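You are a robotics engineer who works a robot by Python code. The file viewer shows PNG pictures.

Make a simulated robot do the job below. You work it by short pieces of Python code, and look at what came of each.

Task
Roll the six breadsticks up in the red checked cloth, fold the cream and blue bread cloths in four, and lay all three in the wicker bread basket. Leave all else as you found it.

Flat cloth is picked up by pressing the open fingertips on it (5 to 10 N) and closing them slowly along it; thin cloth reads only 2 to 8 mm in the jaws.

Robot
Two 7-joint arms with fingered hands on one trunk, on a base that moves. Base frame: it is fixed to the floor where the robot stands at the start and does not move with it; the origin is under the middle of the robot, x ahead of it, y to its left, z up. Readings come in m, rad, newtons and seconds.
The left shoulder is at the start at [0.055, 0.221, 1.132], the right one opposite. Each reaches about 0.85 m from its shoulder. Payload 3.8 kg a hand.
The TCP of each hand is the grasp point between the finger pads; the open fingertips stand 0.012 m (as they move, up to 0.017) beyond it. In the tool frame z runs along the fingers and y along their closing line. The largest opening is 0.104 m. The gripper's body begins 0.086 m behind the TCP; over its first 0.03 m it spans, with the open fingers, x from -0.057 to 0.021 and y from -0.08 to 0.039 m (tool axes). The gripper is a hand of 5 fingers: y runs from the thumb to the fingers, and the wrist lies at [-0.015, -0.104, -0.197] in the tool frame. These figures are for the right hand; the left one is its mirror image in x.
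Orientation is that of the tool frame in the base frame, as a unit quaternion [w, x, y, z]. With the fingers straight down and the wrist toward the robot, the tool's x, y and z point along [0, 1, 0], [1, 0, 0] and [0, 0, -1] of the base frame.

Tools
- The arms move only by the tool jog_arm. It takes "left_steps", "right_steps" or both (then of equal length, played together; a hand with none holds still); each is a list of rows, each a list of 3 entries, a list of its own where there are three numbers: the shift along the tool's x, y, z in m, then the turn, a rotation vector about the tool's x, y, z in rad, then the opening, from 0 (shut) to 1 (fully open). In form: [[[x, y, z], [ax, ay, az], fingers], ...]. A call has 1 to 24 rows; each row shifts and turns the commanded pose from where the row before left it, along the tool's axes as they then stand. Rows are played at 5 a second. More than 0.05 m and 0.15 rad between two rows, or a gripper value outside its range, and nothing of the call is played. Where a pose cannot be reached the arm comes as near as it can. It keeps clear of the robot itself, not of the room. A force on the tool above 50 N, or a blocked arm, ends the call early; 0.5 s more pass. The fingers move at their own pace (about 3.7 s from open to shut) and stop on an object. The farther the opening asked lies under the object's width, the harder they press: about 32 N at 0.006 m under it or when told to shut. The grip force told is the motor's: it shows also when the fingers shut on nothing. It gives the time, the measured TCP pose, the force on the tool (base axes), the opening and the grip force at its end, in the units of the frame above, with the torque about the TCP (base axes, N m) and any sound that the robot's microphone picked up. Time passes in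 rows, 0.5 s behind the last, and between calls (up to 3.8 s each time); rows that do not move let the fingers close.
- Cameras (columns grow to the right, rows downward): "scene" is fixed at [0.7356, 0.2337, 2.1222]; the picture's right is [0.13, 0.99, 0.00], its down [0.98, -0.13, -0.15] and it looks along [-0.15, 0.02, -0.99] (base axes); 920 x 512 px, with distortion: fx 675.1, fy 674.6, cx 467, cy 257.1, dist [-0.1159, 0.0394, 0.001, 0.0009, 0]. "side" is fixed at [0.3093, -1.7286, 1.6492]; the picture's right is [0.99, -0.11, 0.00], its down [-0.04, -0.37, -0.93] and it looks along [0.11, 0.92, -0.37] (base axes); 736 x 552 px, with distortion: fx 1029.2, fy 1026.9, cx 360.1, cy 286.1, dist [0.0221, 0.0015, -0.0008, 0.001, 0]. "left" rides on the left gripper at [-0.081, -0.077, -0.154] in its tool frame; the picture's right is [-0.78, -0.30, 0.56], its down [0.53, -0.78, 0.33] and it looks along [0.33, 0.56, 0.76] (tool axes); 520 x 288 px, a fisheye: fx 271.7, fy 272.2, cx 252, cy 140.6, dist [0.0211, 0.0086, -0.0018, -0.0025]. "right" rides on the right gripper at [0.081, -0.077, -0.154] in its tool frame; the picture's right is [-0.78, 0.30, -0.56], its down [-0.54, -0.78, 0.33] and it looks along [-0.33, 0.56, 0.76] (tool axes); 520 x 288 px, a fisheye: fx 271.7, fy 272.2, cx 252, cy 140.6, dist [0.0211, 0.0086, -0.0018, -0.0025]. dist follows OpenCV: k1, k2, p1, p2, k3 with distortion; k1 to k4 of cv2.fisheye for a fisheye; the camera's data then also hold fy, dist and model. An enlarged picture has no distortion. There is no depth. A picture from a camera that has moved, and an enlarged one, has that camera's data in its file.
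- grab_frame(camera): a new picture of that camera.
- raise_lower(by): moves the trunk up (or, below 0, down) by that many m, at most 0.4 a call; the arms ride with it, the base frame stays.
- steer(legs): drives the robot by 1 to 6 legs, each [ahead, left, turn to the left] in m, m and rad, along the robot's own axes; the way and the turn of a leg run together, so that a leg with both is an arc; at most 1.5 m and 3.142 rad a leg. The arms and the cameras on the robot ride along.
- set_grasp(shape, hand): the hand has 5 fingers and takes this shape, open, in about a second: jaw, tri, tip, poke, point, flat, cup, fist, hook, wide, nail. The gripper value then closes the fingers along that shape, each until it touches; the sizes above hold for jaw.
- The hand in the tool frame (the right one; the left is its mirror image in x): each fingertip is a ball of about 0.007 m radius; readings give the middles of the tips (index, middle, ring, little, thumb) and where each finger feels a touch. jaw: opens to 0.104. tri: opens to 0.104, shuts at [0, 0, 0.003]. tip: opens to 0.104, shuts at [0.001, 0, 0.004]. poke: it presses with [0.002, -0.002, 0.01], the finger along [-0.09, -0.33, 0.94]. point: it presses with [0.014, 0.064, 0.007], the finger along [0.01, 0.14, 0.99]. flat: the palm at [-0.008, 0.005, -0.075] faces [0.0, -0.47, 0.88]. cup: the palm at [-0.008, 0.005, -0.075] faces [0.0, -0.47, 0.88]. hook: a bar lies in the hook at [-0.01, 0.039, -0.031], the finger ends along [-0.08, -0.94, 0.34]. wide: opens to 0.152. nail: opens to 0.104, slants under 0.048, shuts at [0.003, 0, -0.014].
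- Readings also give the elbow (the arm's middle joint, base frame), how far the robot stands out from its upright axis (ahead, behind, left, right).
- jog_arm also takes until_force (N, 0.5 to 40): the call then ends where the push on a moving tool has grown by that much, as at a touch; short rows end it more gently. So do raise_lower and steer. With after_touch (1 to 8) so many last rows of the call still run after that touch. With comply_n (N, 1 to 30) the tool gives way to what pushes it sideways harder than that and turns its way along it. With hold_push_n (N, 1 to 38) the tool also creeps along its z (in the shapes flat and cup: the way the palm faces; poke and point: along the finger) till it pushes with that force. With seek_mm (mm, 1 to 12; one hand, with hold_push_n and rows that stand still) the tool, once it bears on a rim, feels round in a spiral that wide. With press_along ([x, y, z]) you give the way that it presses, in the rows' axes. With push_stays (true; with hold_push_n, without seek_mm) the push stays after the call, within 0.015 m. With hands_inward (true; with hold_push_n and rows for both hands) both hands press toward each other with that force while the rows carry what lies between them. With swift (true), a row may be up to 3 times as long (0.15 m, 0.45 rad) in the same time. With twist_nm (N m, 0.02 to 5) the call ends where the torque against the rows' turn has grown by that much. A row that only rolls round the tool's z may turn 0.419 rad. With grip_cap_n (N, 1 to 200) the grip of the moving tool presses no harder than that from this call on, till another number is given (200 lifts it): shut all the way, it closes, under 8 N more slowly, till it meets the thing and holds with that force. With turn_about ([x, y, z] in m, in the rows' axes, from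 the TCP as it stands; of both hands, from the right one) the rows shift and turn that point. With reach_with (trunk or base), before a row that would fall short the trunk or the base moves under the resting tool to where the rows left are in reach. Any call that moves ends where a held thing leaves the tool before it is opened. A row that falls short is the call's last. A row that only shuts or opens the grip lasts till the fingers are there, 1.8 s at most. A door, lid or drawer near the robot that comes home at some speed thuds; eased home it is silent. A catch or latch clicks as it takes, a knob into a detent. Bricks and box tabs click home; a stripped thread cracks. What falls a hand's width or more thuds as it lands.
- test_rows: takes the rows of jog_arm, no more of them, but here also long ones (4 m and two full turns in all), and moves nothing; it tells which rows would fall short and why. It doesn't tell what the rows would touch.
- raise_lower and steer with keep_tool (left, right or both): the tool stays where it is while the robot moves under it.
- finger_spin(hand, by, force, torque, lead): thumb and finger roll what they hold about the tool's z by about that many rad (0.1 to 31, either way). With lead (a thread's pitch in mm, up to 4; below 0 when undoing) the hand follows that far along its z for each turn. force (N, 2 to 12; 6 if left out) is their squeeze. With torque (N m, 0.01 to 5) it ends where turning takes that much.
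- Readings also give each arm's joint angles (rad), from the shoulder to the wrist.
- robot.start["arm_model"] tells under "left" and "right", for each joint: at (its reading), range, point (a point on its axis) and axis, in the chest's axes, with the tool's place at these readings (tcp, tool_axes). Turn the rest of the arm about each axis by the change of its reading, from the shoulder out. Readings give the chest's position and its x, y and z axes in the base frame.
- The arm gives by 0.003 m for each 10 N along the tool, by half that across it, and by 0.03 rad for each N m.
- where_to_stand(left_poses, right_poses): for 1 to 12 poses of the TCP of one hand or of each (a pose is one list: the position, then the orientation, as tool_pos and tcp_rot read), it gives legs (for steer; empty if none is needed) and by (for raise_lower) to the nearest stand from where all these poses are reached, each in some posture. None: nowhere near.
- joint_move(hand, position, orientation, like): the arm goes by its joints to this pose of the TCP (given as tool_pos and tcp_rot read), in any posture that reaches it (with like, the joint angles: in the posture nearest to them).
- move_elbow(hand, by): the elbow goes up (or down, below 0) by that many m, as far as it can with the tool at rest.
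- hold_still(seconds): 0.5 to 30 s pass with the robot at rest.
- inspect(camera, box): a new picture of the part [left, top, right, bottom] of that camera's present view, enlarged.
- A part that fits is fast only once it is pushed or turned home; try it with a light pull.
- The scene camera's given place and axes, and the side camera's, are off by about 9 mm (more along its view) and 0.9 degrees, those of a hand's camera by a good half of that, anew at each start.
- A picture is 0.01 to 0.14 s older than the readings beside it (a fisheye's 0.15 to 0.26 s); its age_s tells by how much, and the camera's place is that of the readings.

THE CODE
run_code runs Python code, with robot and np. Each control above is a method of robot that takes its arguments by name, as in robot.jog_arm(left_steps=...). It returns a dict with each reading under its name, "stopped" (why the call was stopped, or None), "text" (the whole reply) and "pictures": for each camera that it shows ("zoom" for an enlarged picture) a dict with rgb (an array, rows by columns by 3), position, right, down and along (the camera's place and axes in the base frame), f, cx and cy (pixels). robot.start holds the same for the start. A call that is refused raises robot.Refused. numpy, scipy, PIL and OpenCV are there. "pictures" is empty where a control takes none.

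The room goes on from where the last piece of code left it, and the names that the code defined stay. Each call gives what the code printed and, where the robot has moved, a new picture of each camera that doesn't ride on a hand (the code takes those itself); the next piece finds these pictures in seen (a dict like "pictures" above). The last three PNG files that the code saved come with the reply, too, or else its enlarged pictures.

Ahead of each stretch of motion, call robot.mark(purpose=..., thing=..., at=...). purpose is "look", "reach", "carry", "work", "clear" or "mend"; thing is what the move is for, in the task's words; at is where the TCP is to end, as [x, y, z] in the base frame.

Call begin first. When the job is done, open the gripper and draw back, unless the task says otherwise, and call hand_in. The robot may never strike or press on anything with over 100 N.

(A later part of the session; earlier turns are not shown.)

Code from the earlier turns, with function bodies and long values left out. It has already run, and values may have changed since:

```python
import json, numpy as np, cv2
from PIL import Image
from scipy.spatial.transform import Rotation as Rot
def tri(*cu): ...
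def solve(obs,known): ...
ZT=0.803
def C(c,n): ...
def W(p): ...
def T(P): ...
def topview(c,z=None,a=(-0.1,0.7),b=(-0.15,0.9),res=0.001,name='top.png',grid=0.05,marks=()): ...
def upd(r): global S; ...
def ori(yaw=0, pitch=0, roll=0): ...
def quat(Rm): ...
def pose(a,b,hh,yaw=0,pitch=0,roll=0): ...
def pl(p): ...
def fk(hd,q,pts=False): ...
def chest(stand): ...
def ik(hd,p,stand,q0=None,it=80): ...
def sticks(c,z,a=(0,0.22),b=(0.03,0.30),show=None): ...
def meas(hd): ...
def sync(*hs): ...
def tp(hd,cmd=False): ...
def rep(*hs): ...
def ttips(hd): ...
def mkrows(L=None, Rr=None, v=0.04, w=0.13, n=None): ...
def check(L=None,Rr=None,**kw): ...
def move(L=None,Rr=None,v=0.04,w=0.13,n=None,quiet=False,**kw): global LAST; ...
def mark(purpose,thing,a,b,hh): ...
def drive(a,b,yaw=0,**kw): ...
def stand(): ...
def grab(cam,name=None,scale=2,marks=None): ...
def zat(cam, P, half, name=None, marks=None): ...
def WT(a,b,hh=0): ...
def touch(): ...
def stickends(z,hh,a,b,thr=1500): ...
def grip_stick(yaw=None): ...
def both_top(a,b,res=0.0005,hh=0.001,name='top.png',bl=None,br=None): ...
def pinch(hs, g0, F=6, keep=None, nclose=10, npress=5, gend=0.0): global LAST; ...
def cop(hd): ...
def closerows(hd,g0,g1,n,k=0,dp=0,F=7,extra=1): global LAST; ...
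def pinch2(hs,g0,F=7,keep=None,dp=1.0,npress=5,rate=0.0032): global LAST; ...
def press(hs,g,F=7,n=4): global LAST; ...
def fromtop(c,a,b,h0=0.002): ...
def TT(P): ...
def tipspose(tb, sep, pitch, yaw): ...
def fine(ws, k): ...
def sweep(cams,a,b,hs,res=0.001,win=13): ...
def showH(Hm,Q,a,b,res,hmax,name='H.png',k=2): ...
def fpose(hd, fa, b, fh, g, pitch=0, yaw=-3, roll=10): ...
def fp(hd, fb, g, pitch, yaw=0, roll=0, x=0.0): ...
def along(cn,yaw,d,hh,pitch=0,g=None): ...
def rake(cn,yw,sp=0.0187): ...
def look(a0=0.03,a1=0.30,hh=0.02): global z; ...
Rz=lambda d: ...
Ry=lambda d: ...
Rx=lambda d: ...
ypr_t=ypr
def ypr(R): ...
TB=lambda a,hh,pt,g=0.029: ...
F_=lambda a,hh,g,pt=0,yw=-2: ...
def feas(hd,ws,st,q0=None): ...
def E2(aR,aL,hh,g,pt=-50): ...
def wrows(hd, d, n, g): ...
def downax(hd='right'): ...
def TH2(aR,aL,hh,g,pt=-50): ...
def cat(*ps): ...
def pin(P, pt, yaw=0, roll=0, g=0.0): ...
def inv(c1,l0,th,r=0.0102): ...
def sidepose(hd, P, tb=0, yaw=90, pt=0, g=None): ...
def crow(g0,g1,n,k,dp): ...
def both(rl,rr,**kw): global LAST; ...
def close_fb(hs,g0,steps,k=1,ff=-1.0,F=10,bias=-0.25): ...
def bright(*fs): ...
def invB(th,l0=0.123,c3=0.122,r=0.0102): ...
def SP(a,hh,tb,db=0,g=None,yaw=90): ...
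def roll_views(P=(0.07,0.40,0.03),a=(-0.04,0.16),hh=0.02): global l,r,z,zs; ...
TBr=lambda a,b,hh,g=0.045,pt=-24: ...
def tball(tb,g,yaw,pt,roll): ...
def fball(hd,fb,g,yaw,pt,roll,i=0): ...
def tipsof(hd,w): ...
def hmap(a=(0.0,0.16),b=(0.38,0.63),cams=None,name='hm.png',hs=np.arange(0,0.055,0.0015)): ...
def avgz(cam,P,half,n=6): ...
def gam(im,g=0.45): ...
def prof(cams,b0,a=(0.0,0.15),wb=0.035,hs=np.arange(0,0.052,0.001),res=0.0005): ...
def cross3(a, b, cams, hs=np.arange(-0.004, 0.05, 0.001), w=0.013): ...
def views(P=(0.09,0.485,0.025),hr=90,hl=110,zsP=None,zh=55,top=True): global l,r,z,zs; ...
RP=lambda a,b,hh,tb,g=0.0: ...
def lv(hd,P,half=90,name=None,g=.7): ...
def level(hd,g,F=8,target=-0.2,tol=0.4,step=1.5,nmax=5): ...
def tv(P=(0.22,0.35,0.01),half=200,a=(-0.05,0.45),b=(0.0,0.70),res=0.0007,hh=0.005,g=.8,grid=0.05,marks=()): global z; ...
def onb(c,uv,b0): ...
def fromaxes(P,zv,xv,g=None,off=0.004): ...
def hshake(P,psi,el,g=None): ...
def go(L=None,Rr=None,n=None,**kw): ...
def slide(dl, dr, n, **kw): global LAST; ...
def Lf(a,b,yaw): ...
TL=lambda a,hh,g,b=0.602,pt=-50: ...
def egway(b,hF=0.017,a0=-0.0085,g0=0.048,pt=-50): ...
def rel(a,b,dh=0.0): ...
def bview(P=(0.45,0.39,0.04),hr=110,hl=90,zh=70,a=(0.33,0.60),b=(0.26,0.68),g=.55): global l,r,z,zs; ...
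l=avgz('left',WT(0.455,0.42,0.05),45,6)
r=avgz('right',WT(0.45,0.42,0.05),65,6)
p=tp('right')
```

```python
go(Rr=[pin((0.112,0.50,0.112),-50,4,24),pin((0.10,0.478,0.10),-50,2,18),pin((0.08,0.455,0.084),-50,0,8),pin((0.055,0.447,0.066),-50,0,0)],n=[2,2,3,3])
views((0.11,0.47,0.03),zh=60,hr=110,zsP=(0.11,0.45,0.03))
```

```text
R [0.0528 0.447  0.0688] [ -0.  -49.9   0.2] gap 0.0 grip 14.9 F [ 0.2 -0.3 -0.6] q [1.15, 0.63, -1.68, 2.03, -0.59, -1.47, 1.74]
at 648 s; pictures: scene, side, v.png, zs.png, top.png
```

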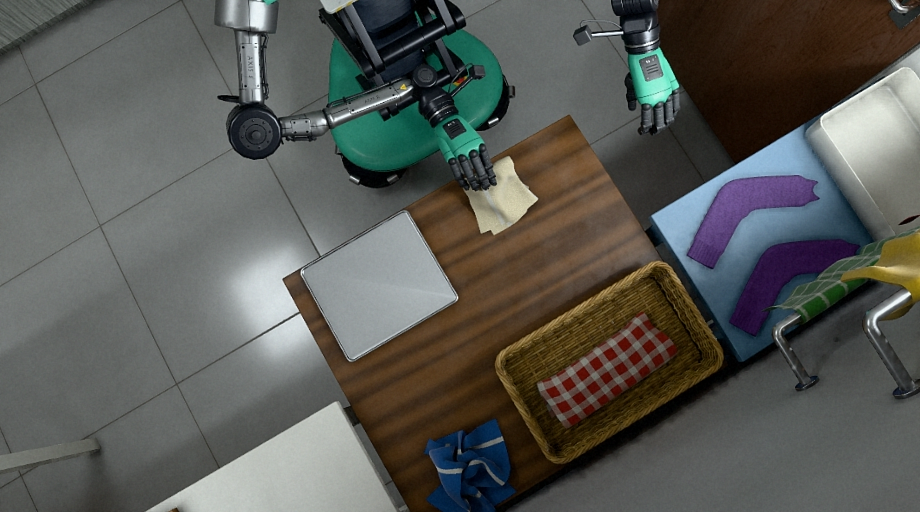

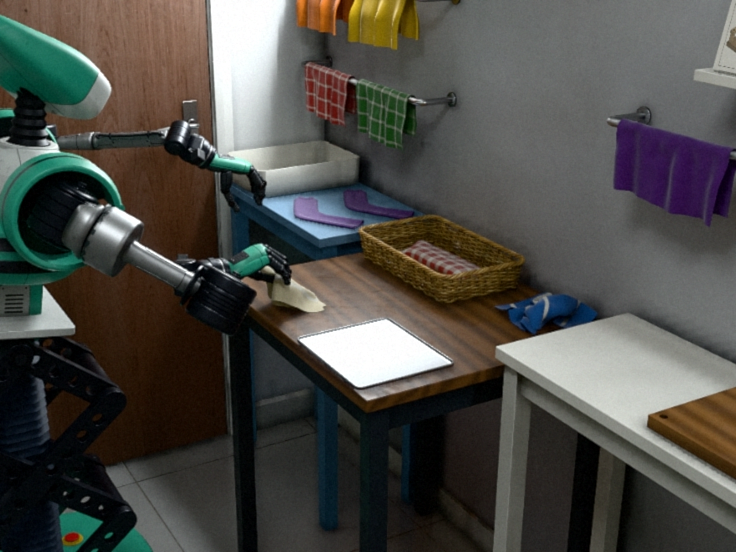

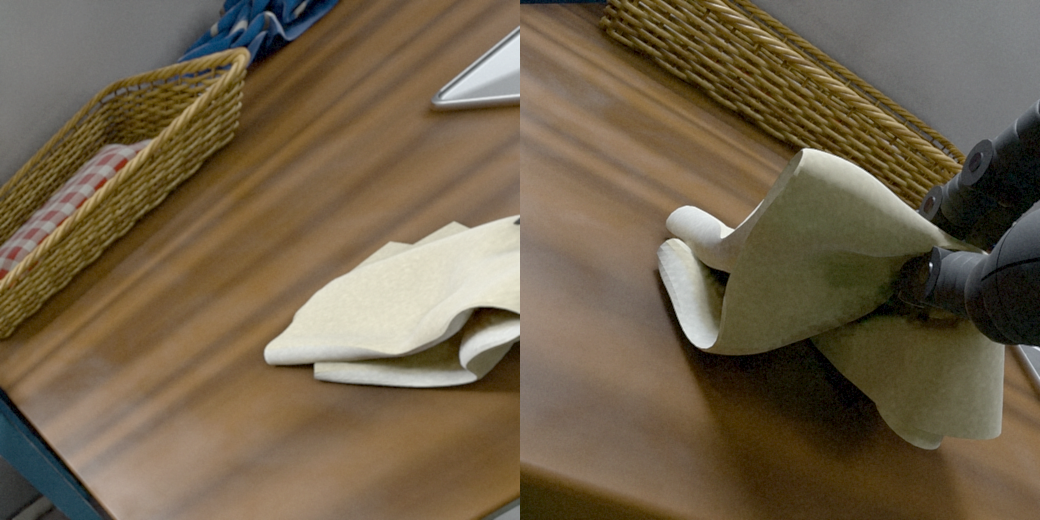

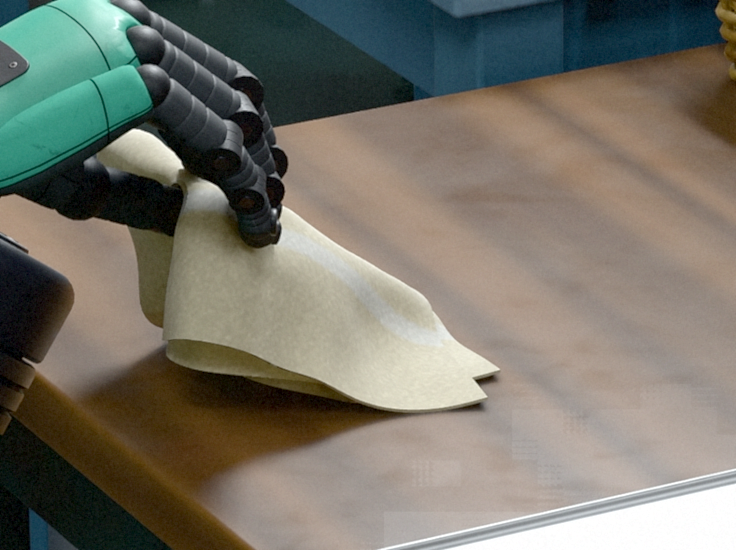

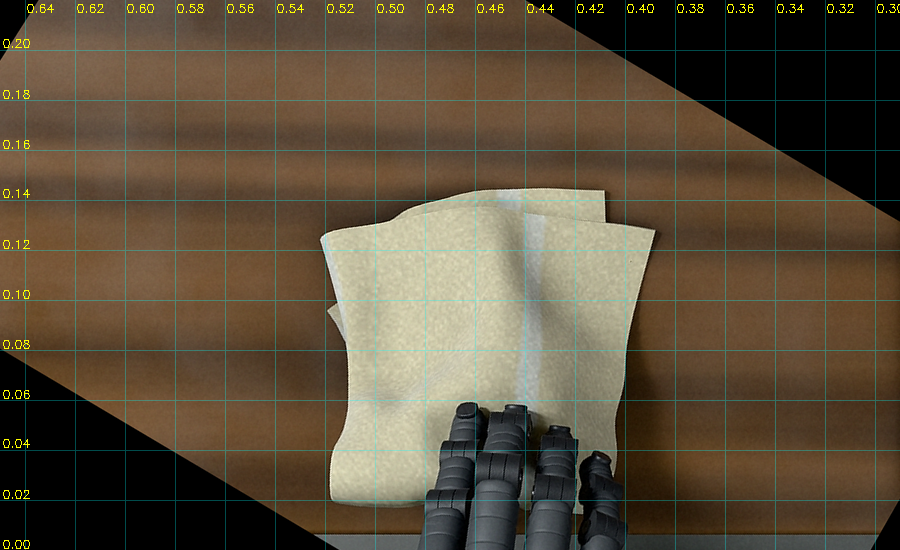

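```python
go(Rr=[pin((0.026,0.453,0.043),-50,0,0),pin((-0.004,0.46,0.018),-50,0,0)],n=[3,3])
views((0.05,0.465,0.015),zh=55,hr=110,zsP=(0.05,0.44,0.015))
```

```text
R [-0.0071  0.4596  0.0215] [  0.1 -49.9   0.2] gap 0.0 grip 15.0 F [ 0.2 -0.4 -0.4] q [1.03, 0.58, -1.78, 2.04, -0.75, -1.6, 1.79]
at 650 s; pictures: scene, side, v.png, zs.png, top.png
```

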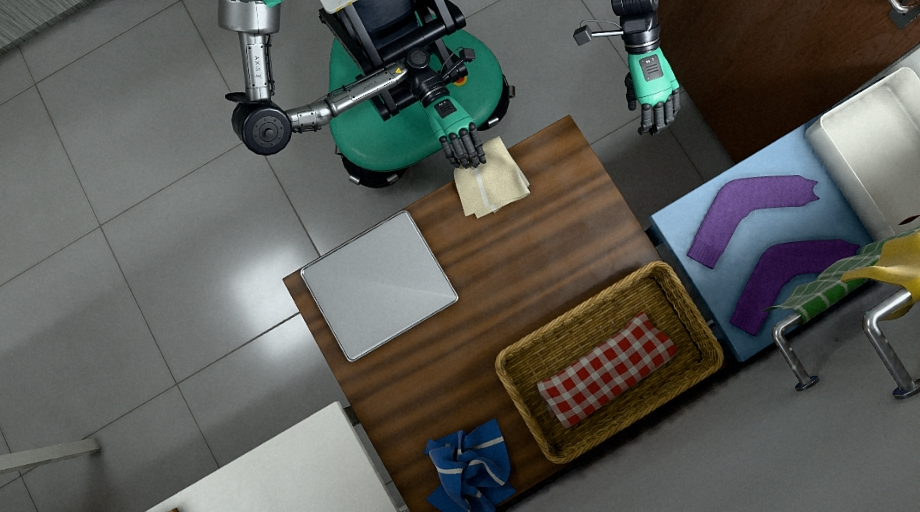

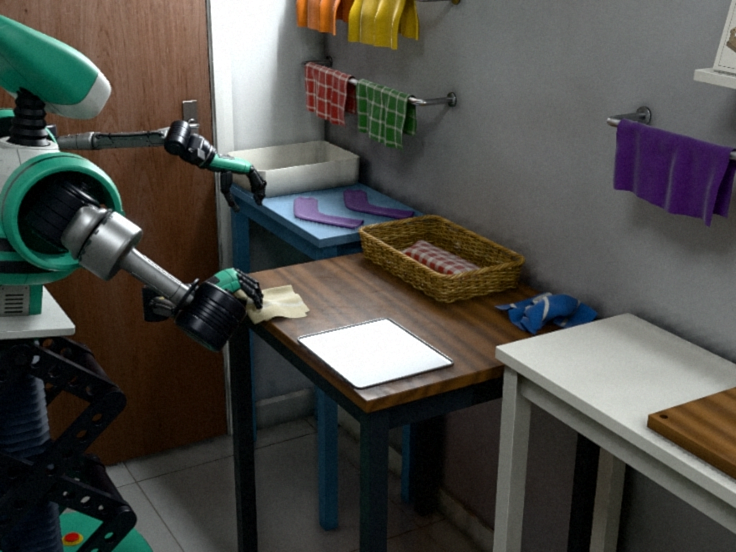

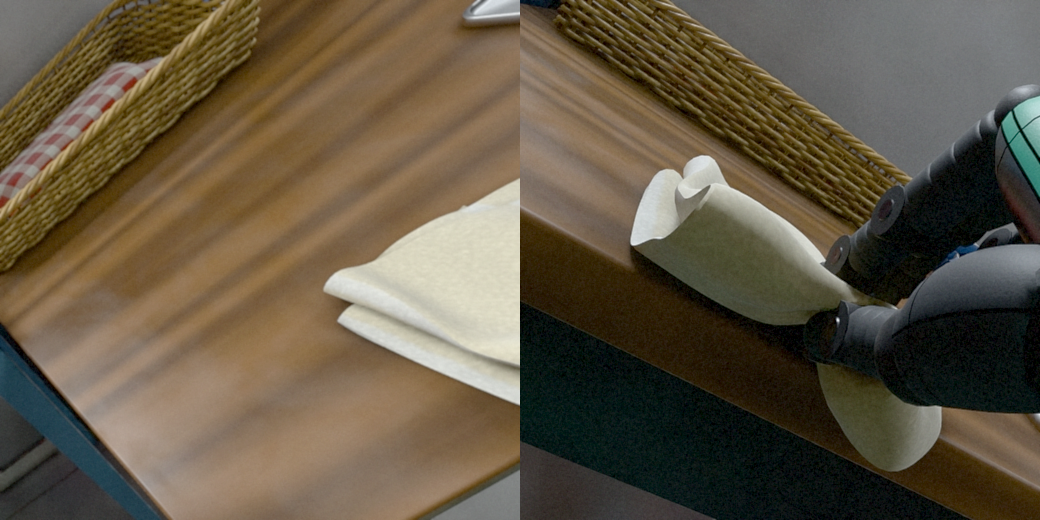

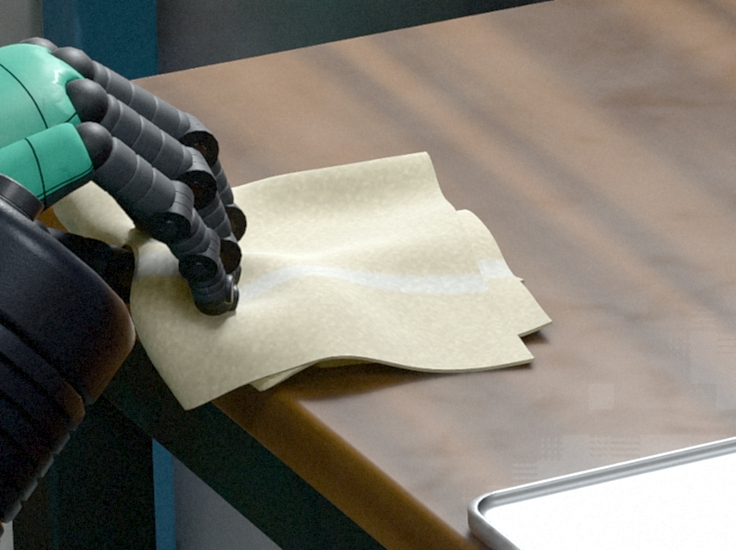

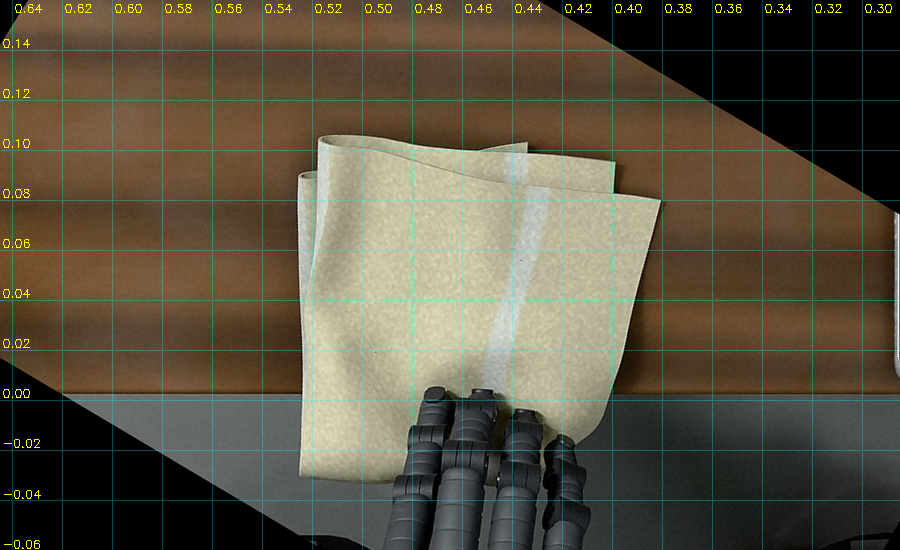

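```python
mark('mend','folded cream bread cloth',0.04,0.42,0.03)
ws=[]
for th,hh,pt in ((12,0.032,-45),(35,0.036,-36),(62,0.034,-28),(90,0.028,-24)):
    t=np.radians(th);ws.append(pin((0.04-0.044*np.cos(t),0.465-0.044*np.sin(t)-0.005*(1-th/90),hh),pt,th))
go(Rr=ws,n=[3,4,4,4])
views((0.04,0.465,0.015),zh=55,hr=110,zsP=(0.04,0.44,0.015))
```

```text
R [0.0412 0.4198 0.0315] [ 90.2 -24.1   0.1] gap 0.0 grip 15.3 F [-0.3 -0.2 -0.7] q [1.62, 0.76, -1.89, 1.41, -0.35, 0.83, 1.48]
at 653 s; pictures: scene, side, v.png, zs.png, top.png
```

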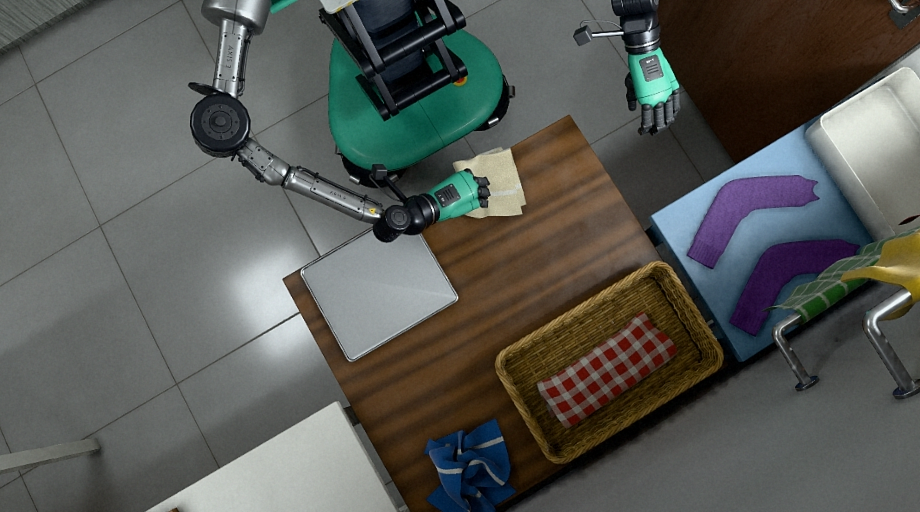

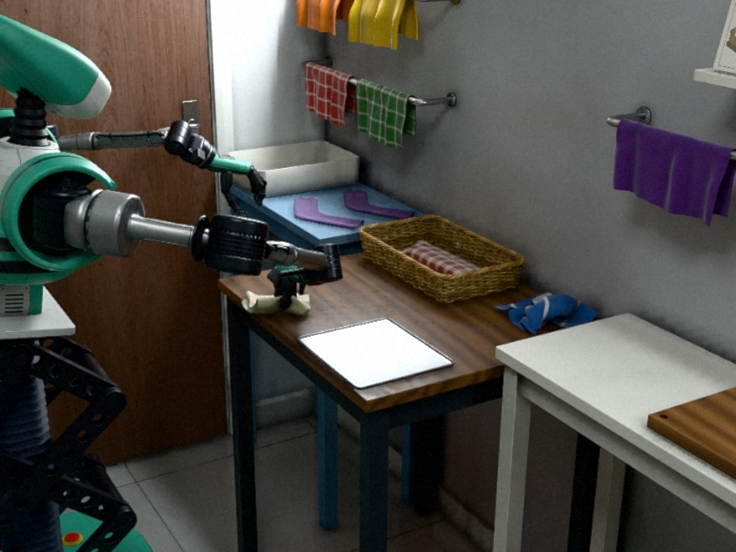

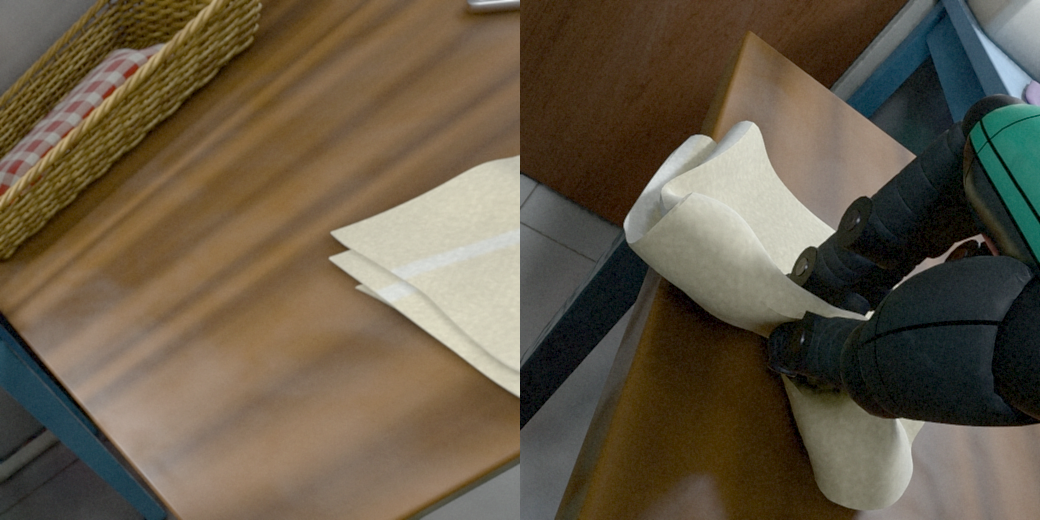

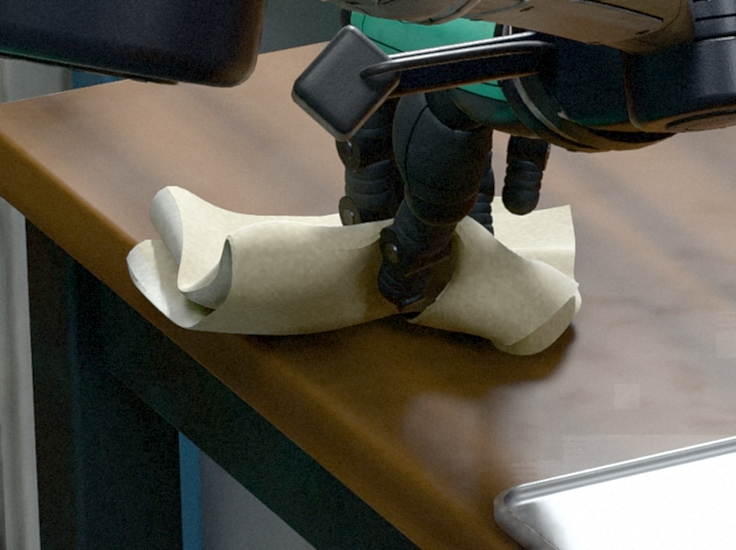

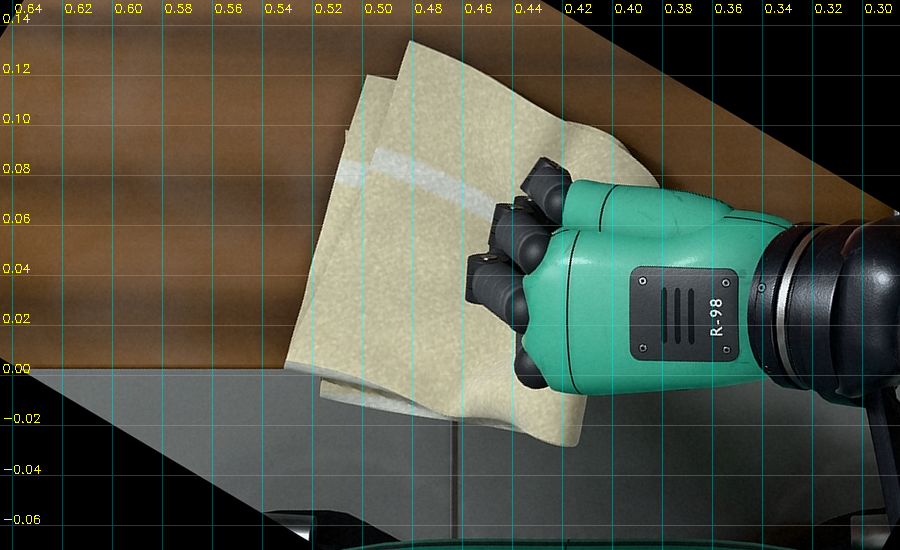

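```python
go(Rr=[pin((0.036,0.425,0.02),-22,104)],n=[4])
views((0.04,0.465,0.015),zh=55,hr=110,zsP=(0.04,0.44,0.015))
```

```text
R [0.0366 0.424  0.0245] [103.8 -22.2   0.1] gap 0.0 grip 14.5 F [ 0.1 -0.1 -0.1] q [1.61, 0.62, -1.88, 1.2, -0.38, 1.09, 1.38]
at 654 s; pictures: scene, side, v.png, zs.png, top.png
```

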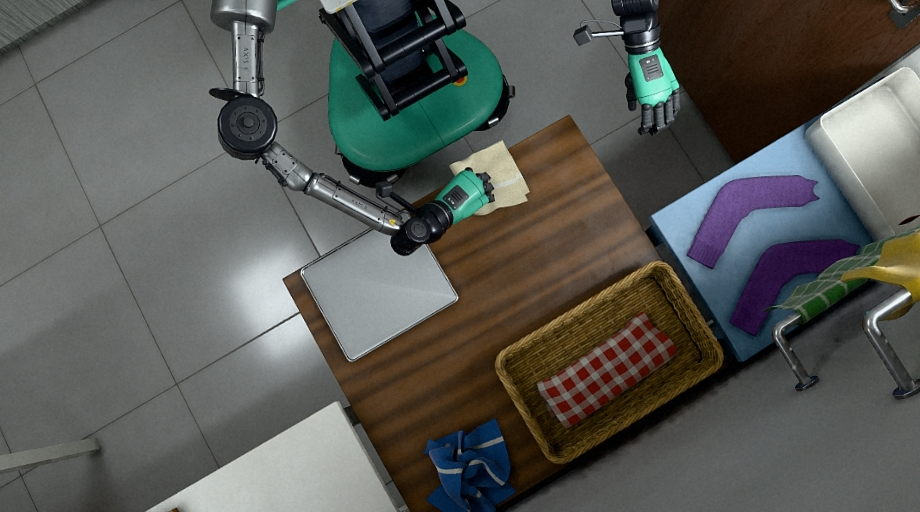

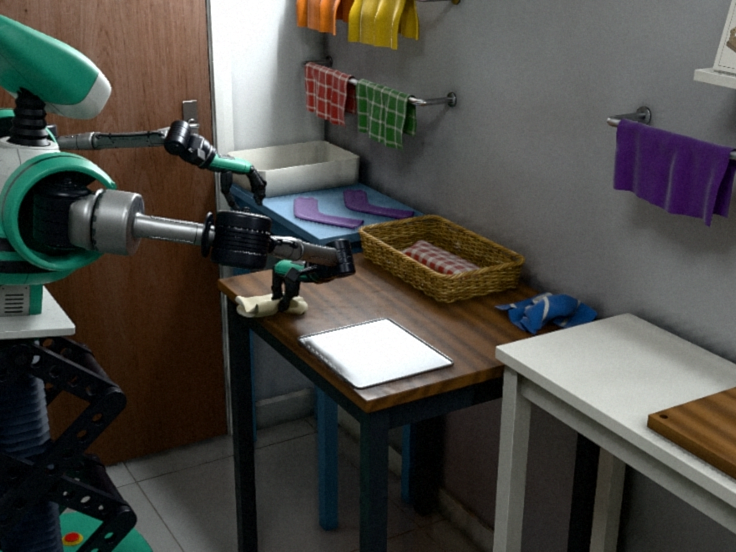

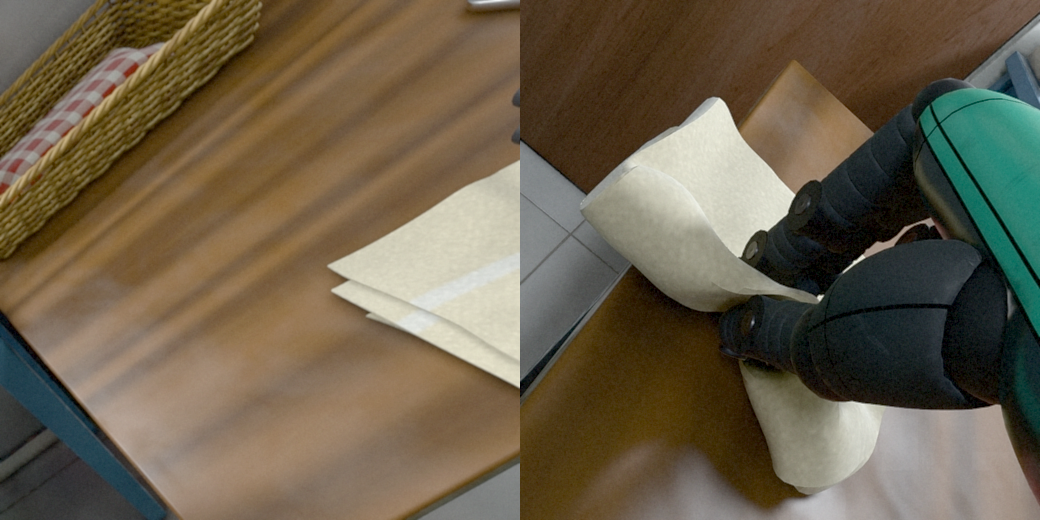

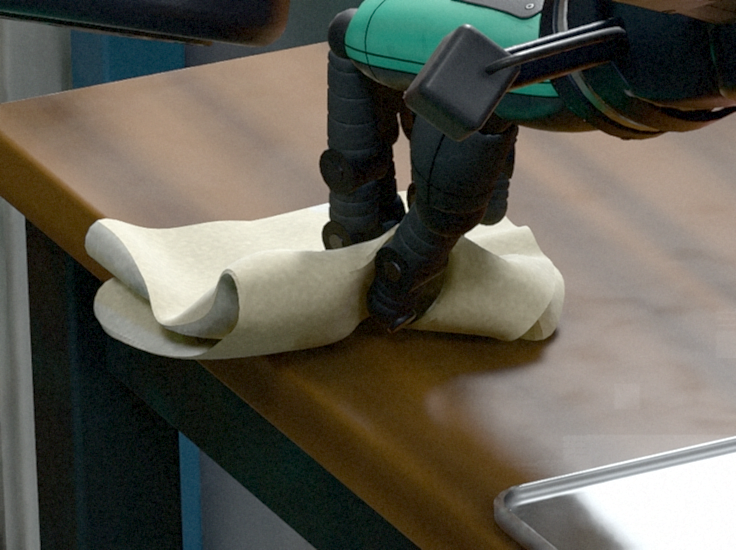

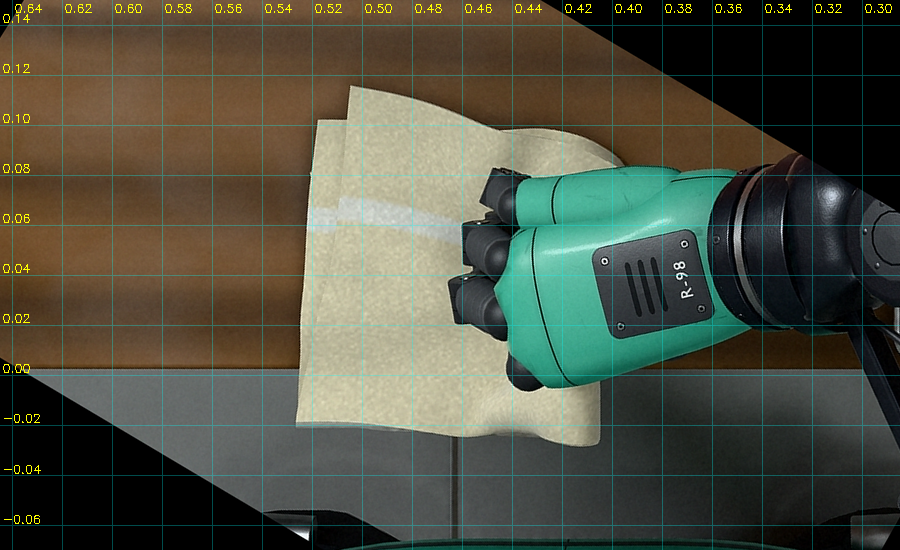

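```python
def EGm(hd,pt,out):
    sg=1 if hd=='right' else -1
    return Rot.from_euler('y',pt,degrees=True).as_matrix()@Rot.from_euler('x',sg*out,degrees=True).as_matrix()
def EG(hd,tb,g,pt=-50,out=32): return tball(tb,g,*ypr_t(EGm(hd,pt,out)))
def EP(hd,P,pt=-50,out=32,g=0.0):
    y_,p_,r_=ypr_t(EGm(hd,pt,out));return pin(P,p_,y_,r_,g)
print(ttips('right'));print(np.round(EG('right',(-0.01,0.42,-0.025),0.07),3),np.round(tipsof('right',EG('right',(-0.01,0.42,-0.025),0.07)),3))
mark('clear','folded cream bread cloth',0.03,0.40,0.07)
Rw=[fball('right',(0.028,0.431,0.027),0.02,104,-14,0,1),fball('right',(0.028,0.431,0.032),0.04,104,-8,0,1),fball('right',(0.028,0.425,0.062),0.05,96,-10,0,1)]
go(Rr=Rw,n=[3,3,2])
mark('reach','folded cream bread cloth',-0.01,0.42,0.01)
Rw=[(-0.01,0.40,0.075,60,-25,5,0.07),EG('right',(-0.052,0.42,0.02),0.07,-42)]
Lw=[(0.02,0.60,0.10,-15,-28,-12,0.07),EG('left',(-0.052,0.497,0.02),0.07,-42)]
check(Lw,Rw,n=[6,6]);go(Lw,Rw,n=[6,6]);print(ttips('left'));print(ttips('right'))
views((0.0,0.46,0.01),zh=55,hr=110,zsP=(0.03,0.44,0.015))
```

```text
[[0.0285 0.43   0.0221]
 [0.0458 0.4332 0.022 ]
 [0.0621 0.4295 0.0248]
 [0.0789 0.4329 0.0362]
 [0.0374 0.417  0.017 ]]
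[  0.015   0.418   0.009  25.579 -54.564  19.915   0.07 ] [[ 0.042  0.426  0.041]
 [ 0.049  0.411  0.035]
 [ 0.054  0.395  0.032]
 [ 0.051  0.375  0.036]
 [-0.011  0.42  -0.026]]
R [0.0202 0.3913 0.0603] [ 96.1 -10.1   0.4] gap 0.0486 grip 0.0 F [-0.  -0.1 -0.2] q [1.86, 0.78, -2.03, 1.53, -0.57, 0.9, 1.71]
13 rows: every row is in reach
left 
L [-0.0215  0.497   0.049 ] [-22.5 -46.1 -23.3] gap 0.0715 grip 0.0 F [-0.3  1.3 -0.1] q [0.52, 0.87, -1.15, 2.21, -0.8, -0.76, 1.93]
R [-0.022   0.4186  0.0499] [ 23.  -46.6  23.3] gap 0.0692 grip 0.0 F [ 0.3 -0.3 -0.3] q [1.26, 1.08, -1.93, 2.25, -0.89, -0.93, 2.42]
[[ 0.0089  0.4887  0.0768]
 [ 0.0161  0.504   0.0701]
 [ 0.0203  0.5203  0.0666]
 [ 0.02    0.5403  0.0703]
 [-0.052   0.4956  0.0186]]
[[ 0.0092  0.4254  0.0779]
 [ 0.0161  0.4116  0.0711]
 [ 0.0198  0.3955  0.0678]
 [ 0.0188  0.3763  0.0691]
 [-0.0525  0.42    0.0199]]
at 660 s; pictures: scene, side, v.png, zs.png, top.png
```

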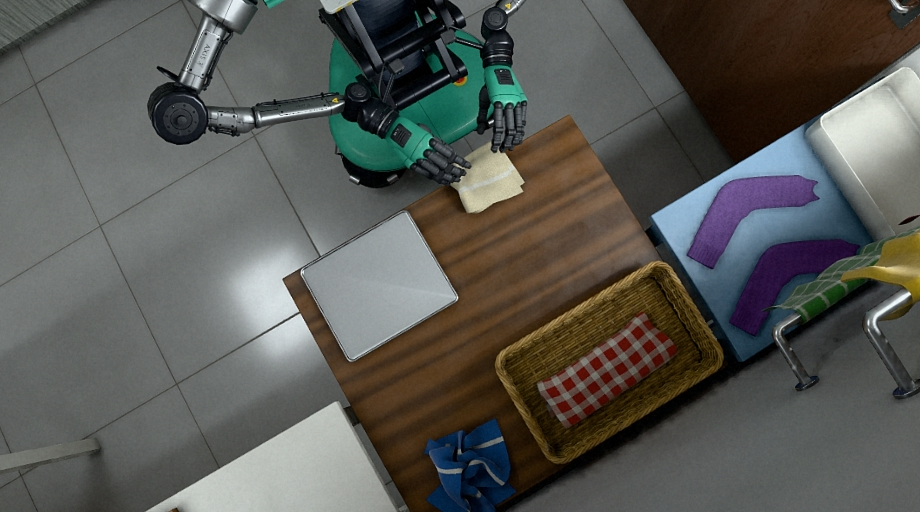

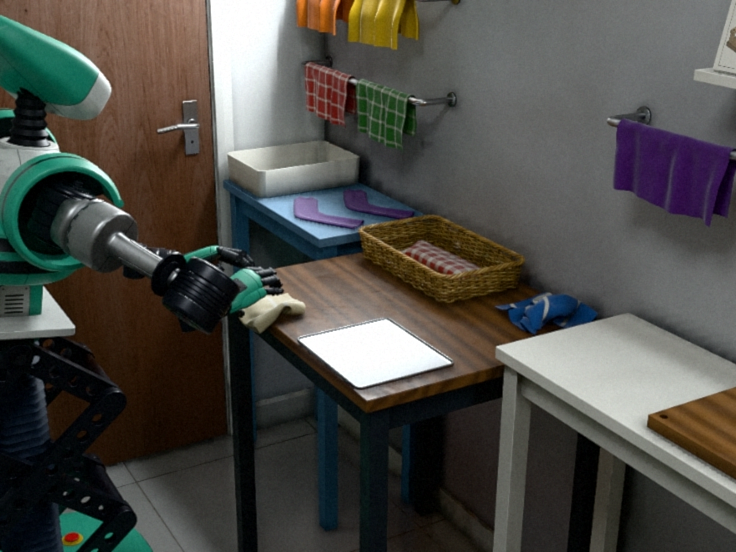

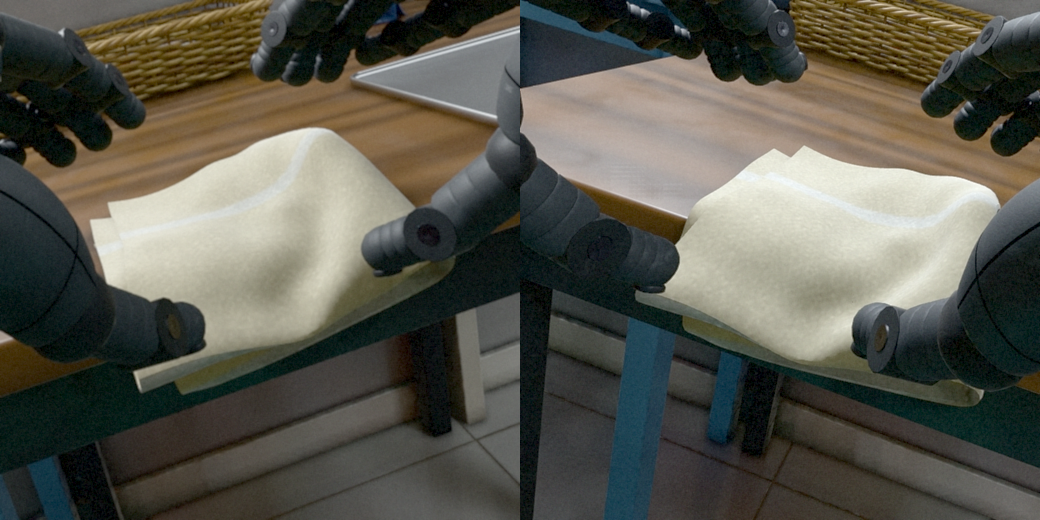

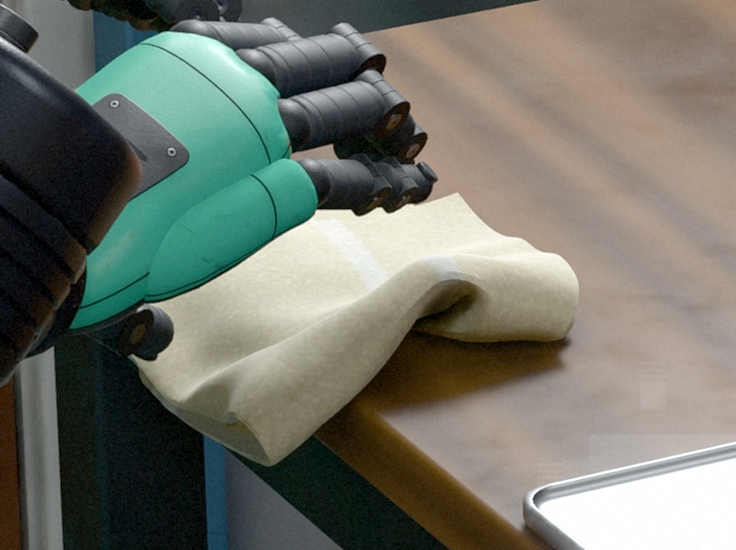

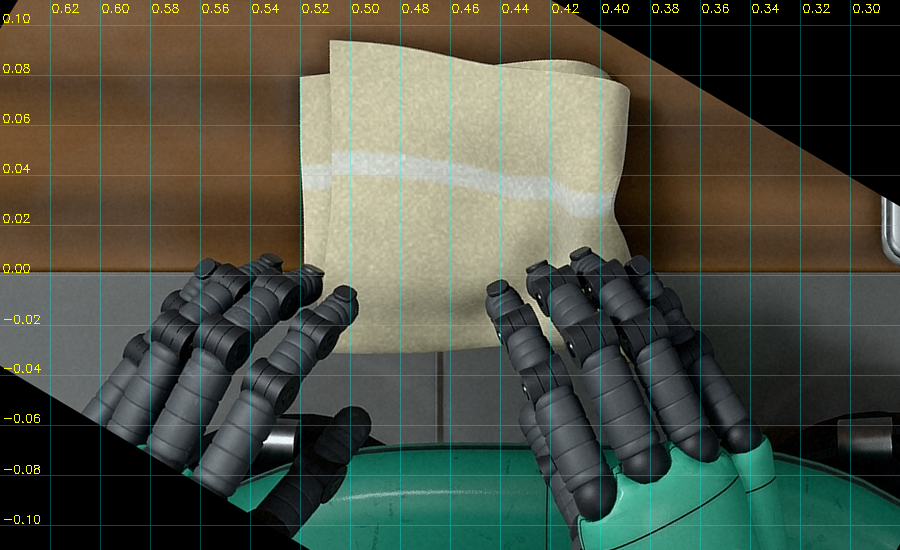

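```python
for ul,ur in (((140,391),(120,298)),((181,394),(165,329)),((453,274),(462,403))):
    print(tri((l,ul),(r,ur)))
```

```text
(array([0.2921, 0.3392, 0.778 ]), [0.0011, 0.0011])
(array([0.3076, 0.3294, 0.7615]), [0.0012, 0.0012])
(array([0.3551, 0.2138, 0.7754]), [0.0004, 0.0004])
at 660 s; pictures: none, as the robot has not moved
```

```python
for ul,ur in (((140,391),(120,298)),((181,394),(165,329)),((453,274),(462,403))):
    print(T(tri((l,ul),(r,ur))[0])-[0,0,ZT])
l2=avgz('left',WT(-0.015,0.46,-0.025),75,4);r2=avgz('right',WT(-0.015,0.46,-0.025),75,4)
Image.fromarray(np.hstack([gam(l2['rgb'],.45),gam(r2['rgb'],.45)])).save('v.png')
zs=avgz('side',WT(0.0,0.40,-0.01),40,4);Image.fromarray(gam(zs['rgb'],.5)).save('zs.png')
```

```text
[-0.0238  0.5166 -0.025 ]
[-0.0134  0.5015 -0.0415]
[-0.0149  0.3765 -0.0276]
at 660 s; pictures: v.png, zs.png
```

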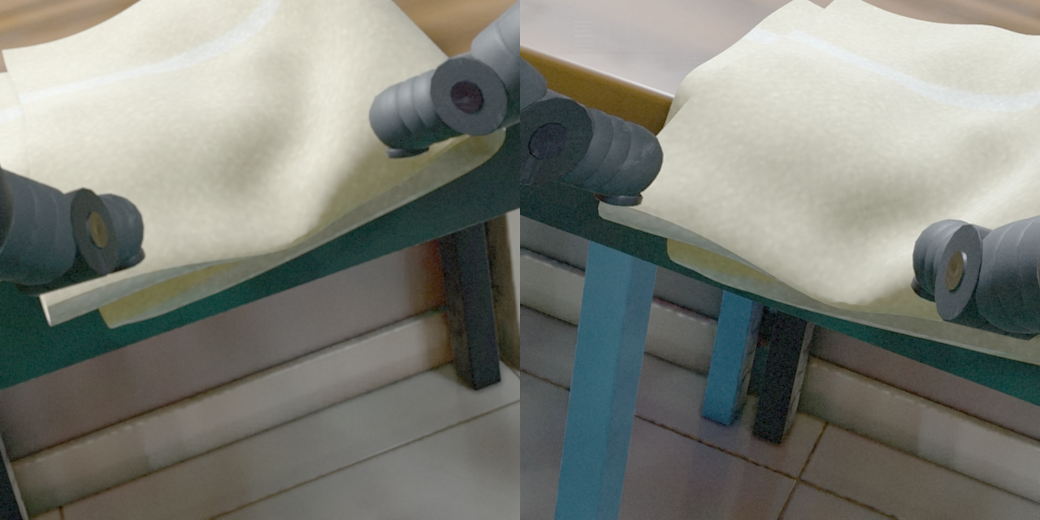

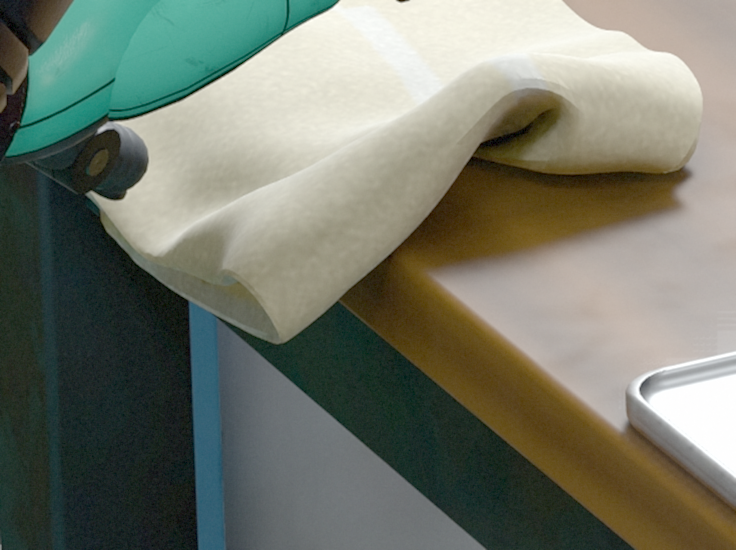

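```python
bL,bR=0.487,0.402
def EG2(tb,g,pt=-50,out=32): return EG('left',(tb[0],bL,tb[1]),g,pt,out),EG('right',(tb[0],bR,tb[1]),g,pt,out)
def go2(ps,n,**kw): return go([p[0] for p in ps],[p[1] for p in ps],n=n,**kw)
ps=[EG2((-0.052,-0.02),0.086),EG2((-0.05,-0.046),0.086),EG2((-0.049,-0.052),0.086)]
print(np.round(tipsof('left',ps[-1][0]),3))
go2(ps,[3,2,1]);print(ttips('left'));print(ttips('right'))
rl=wrows('left',(0,0,0),3,0.086);rr=wrows('right',(0,0,0),3,0.086)
print(downax('left'),downax('right'))
views((0.0,0.45,0.0),zh=55,hr=110,zsP=(0.02,0.42,0.005))
```

```text
[[ 0.013  0.481  0.026]
 [ 0.02   0.496  0.02 ]
 [ 0.025  0.512  0.018]
 [ 0.023  0.532  0.021]
 [-0.05   0.487 -0.053]]
L [-0.0175  0.4875 -0.0128] [-25.8 -54.3 -20. ] gap 0.0879 grip 0.0 F [ 0.1  0.6 -0.4] q [0.41, 0.74, -1.17, 1.94, -1.34, -0.71, 2.28]
R [-0.0187  0.4003 -0.0118] [ 25.7 -54.6  20.1] gap 0.0855 grip 0.1 F [-0.1 -0.4 -0.7] q [1.12, 0.98, -1.98, 1.99, -1.26, -1.06, 2.65]
[[ 0.0155  0.4796  0.0252]
 [ 0.022   0.4944  0.0194]
 [ 0.0275  0.511   0.0171]
 [ 0.0212  0.5299  0.016 ]
 [-0.0487  0.4867 -0.0533]]
[[ 0.0126  0.4079  0.0263]
 [ 0.0206  0.3931  0.0209]
 [ 0.0253  0.3758  0.0166]
 [ 0.0219  0.3551  0.0217]
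 [-0.0493  0.4027 -0.0519]]
[0.3406255371833113, -0.7660444431189782, 0.5451148086276096] [-0.3406255371833113, -0.7660444431189782, 0.5451148086276096]
at 661 s; pictures: scene, side, v.png, zs.png, top.png
```

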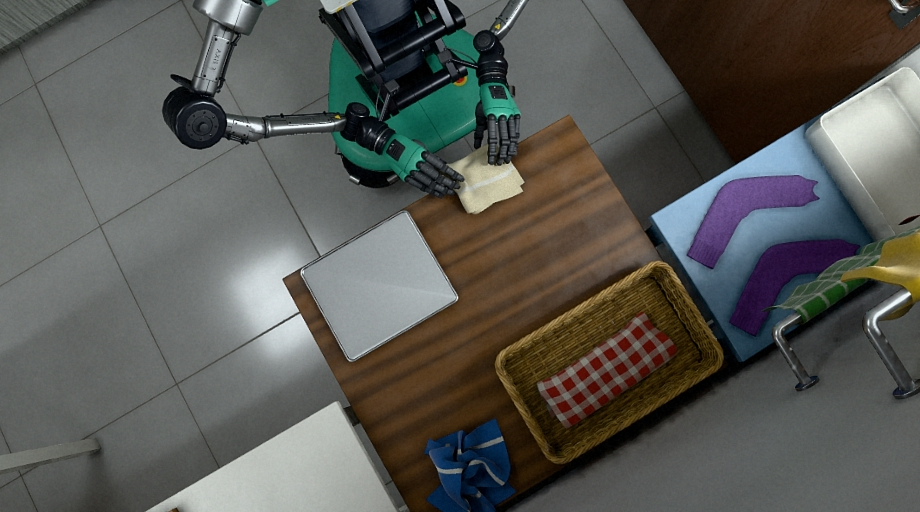

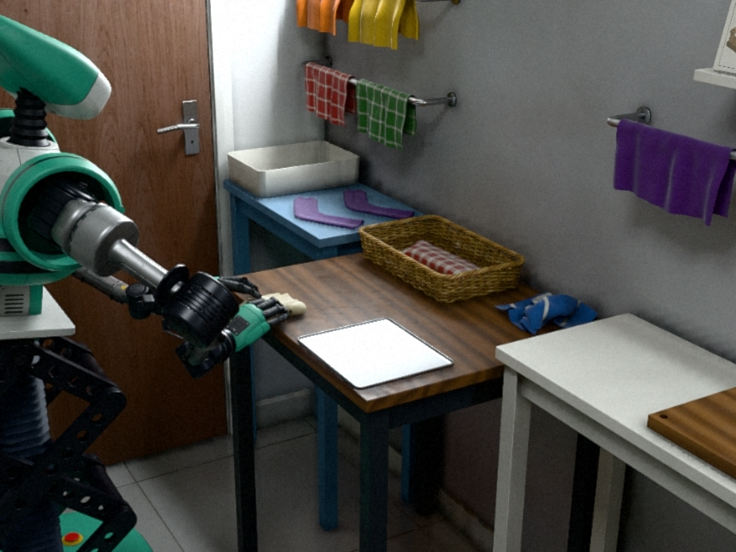

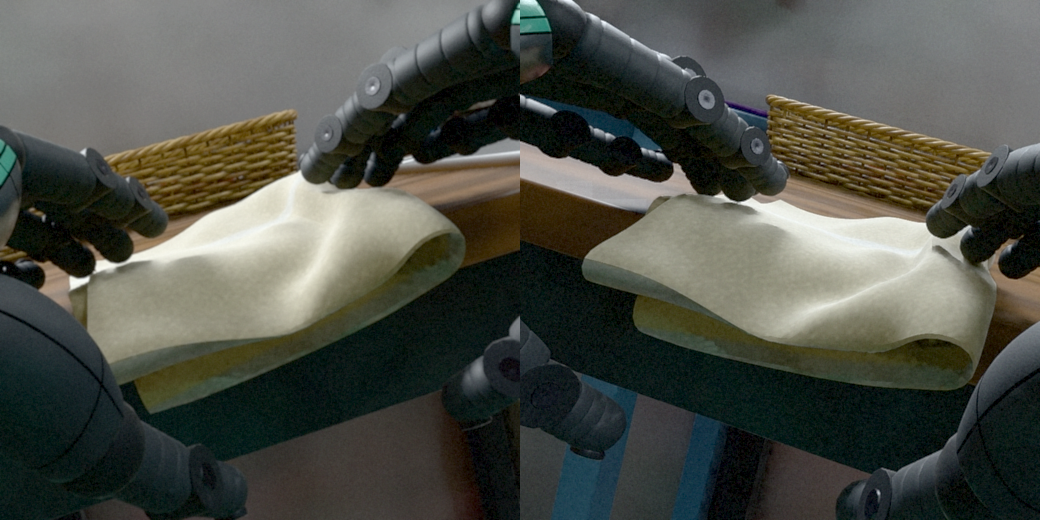

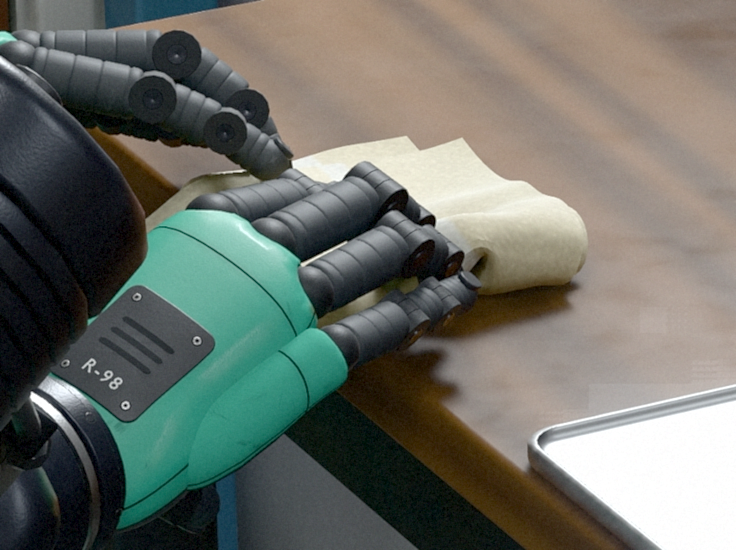

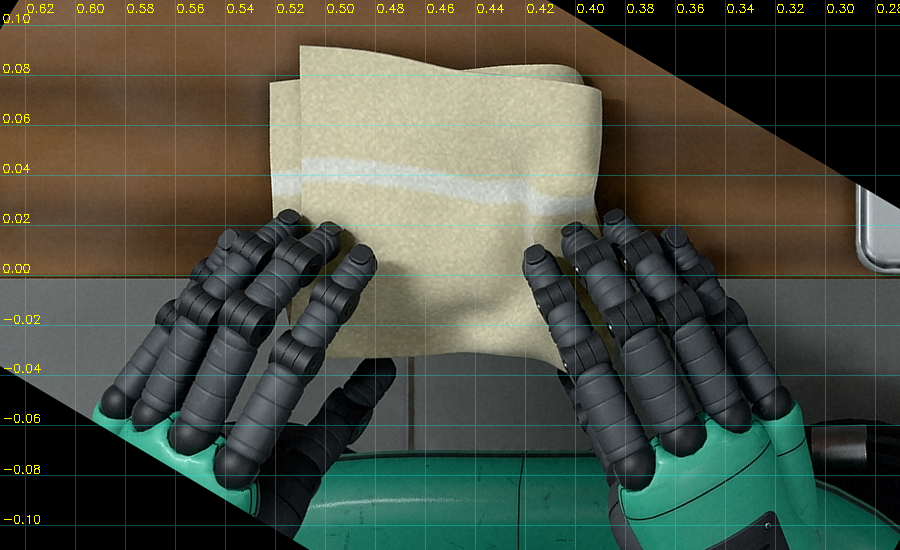

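```python
sync()
rl=wrows('left',(0,0,-0.005),1,0.086)+wrows('left',(0,0,0),2,0.086)+wrows('left',(0.018,0,0),3,0.086)
rr=wrows('right',(0,0,-0.005),1,0.086)+wrows('right',(0,0,0),2,0.086)+wrows('right',(0.016,0,0),3,0.086)
both(rl,rr,hold_push_n=3,press_along=[0,-0.815,0.58]);print(ttips('left'));print(ttips('right'))
views((0.0,0.45,0.0),zh=55,hr=110,zsP=(0.02,0.42,0.005))
```

```text
L [-0.0011  0.4863 -0.0212] [-25.6 -54.4 -19.8] gap 0.0881 grip 0.0 F [-0.3  0.8  2.2] q [0.43, 0.7, -1.16, 1.87, -1.37, -0.69, 2.32]
R [-0.0041  0.4022 -0.0245] [ 25.8 -54.7  20.1] gap 0.0858 grip 0.1 F [-0.1 -0.8  0. ] q [1.1, 0.94, -1.96, 1.91, -1.26, -1.04, 2.69]
[]
[array([-0.0082,  0.0614,  0.0909]), array([-0.0158,  0.1516,  0.2039])]
[[ 0.0317  0.4784  0.017 ]
 [ 0.0374  0.4921  0.0115]
 [ 0.0424  0.509   0.0083]
 [ 0.0373  0.5288  0.0079]
 [-0.0322  0.4855 -0.0619]]
[[ 0.0272  0.4097  0.0136]
 [ 0.0351  0.3949  0.0082]
 [ 0.0394  0.3787  0.0046]
 [ 0.0365  0.3569  0.009 ]
 [-0.0347  0.4046 -0.0647]]
at 663 s; pictures: scene, side, v.png, zs.png, top.png
```

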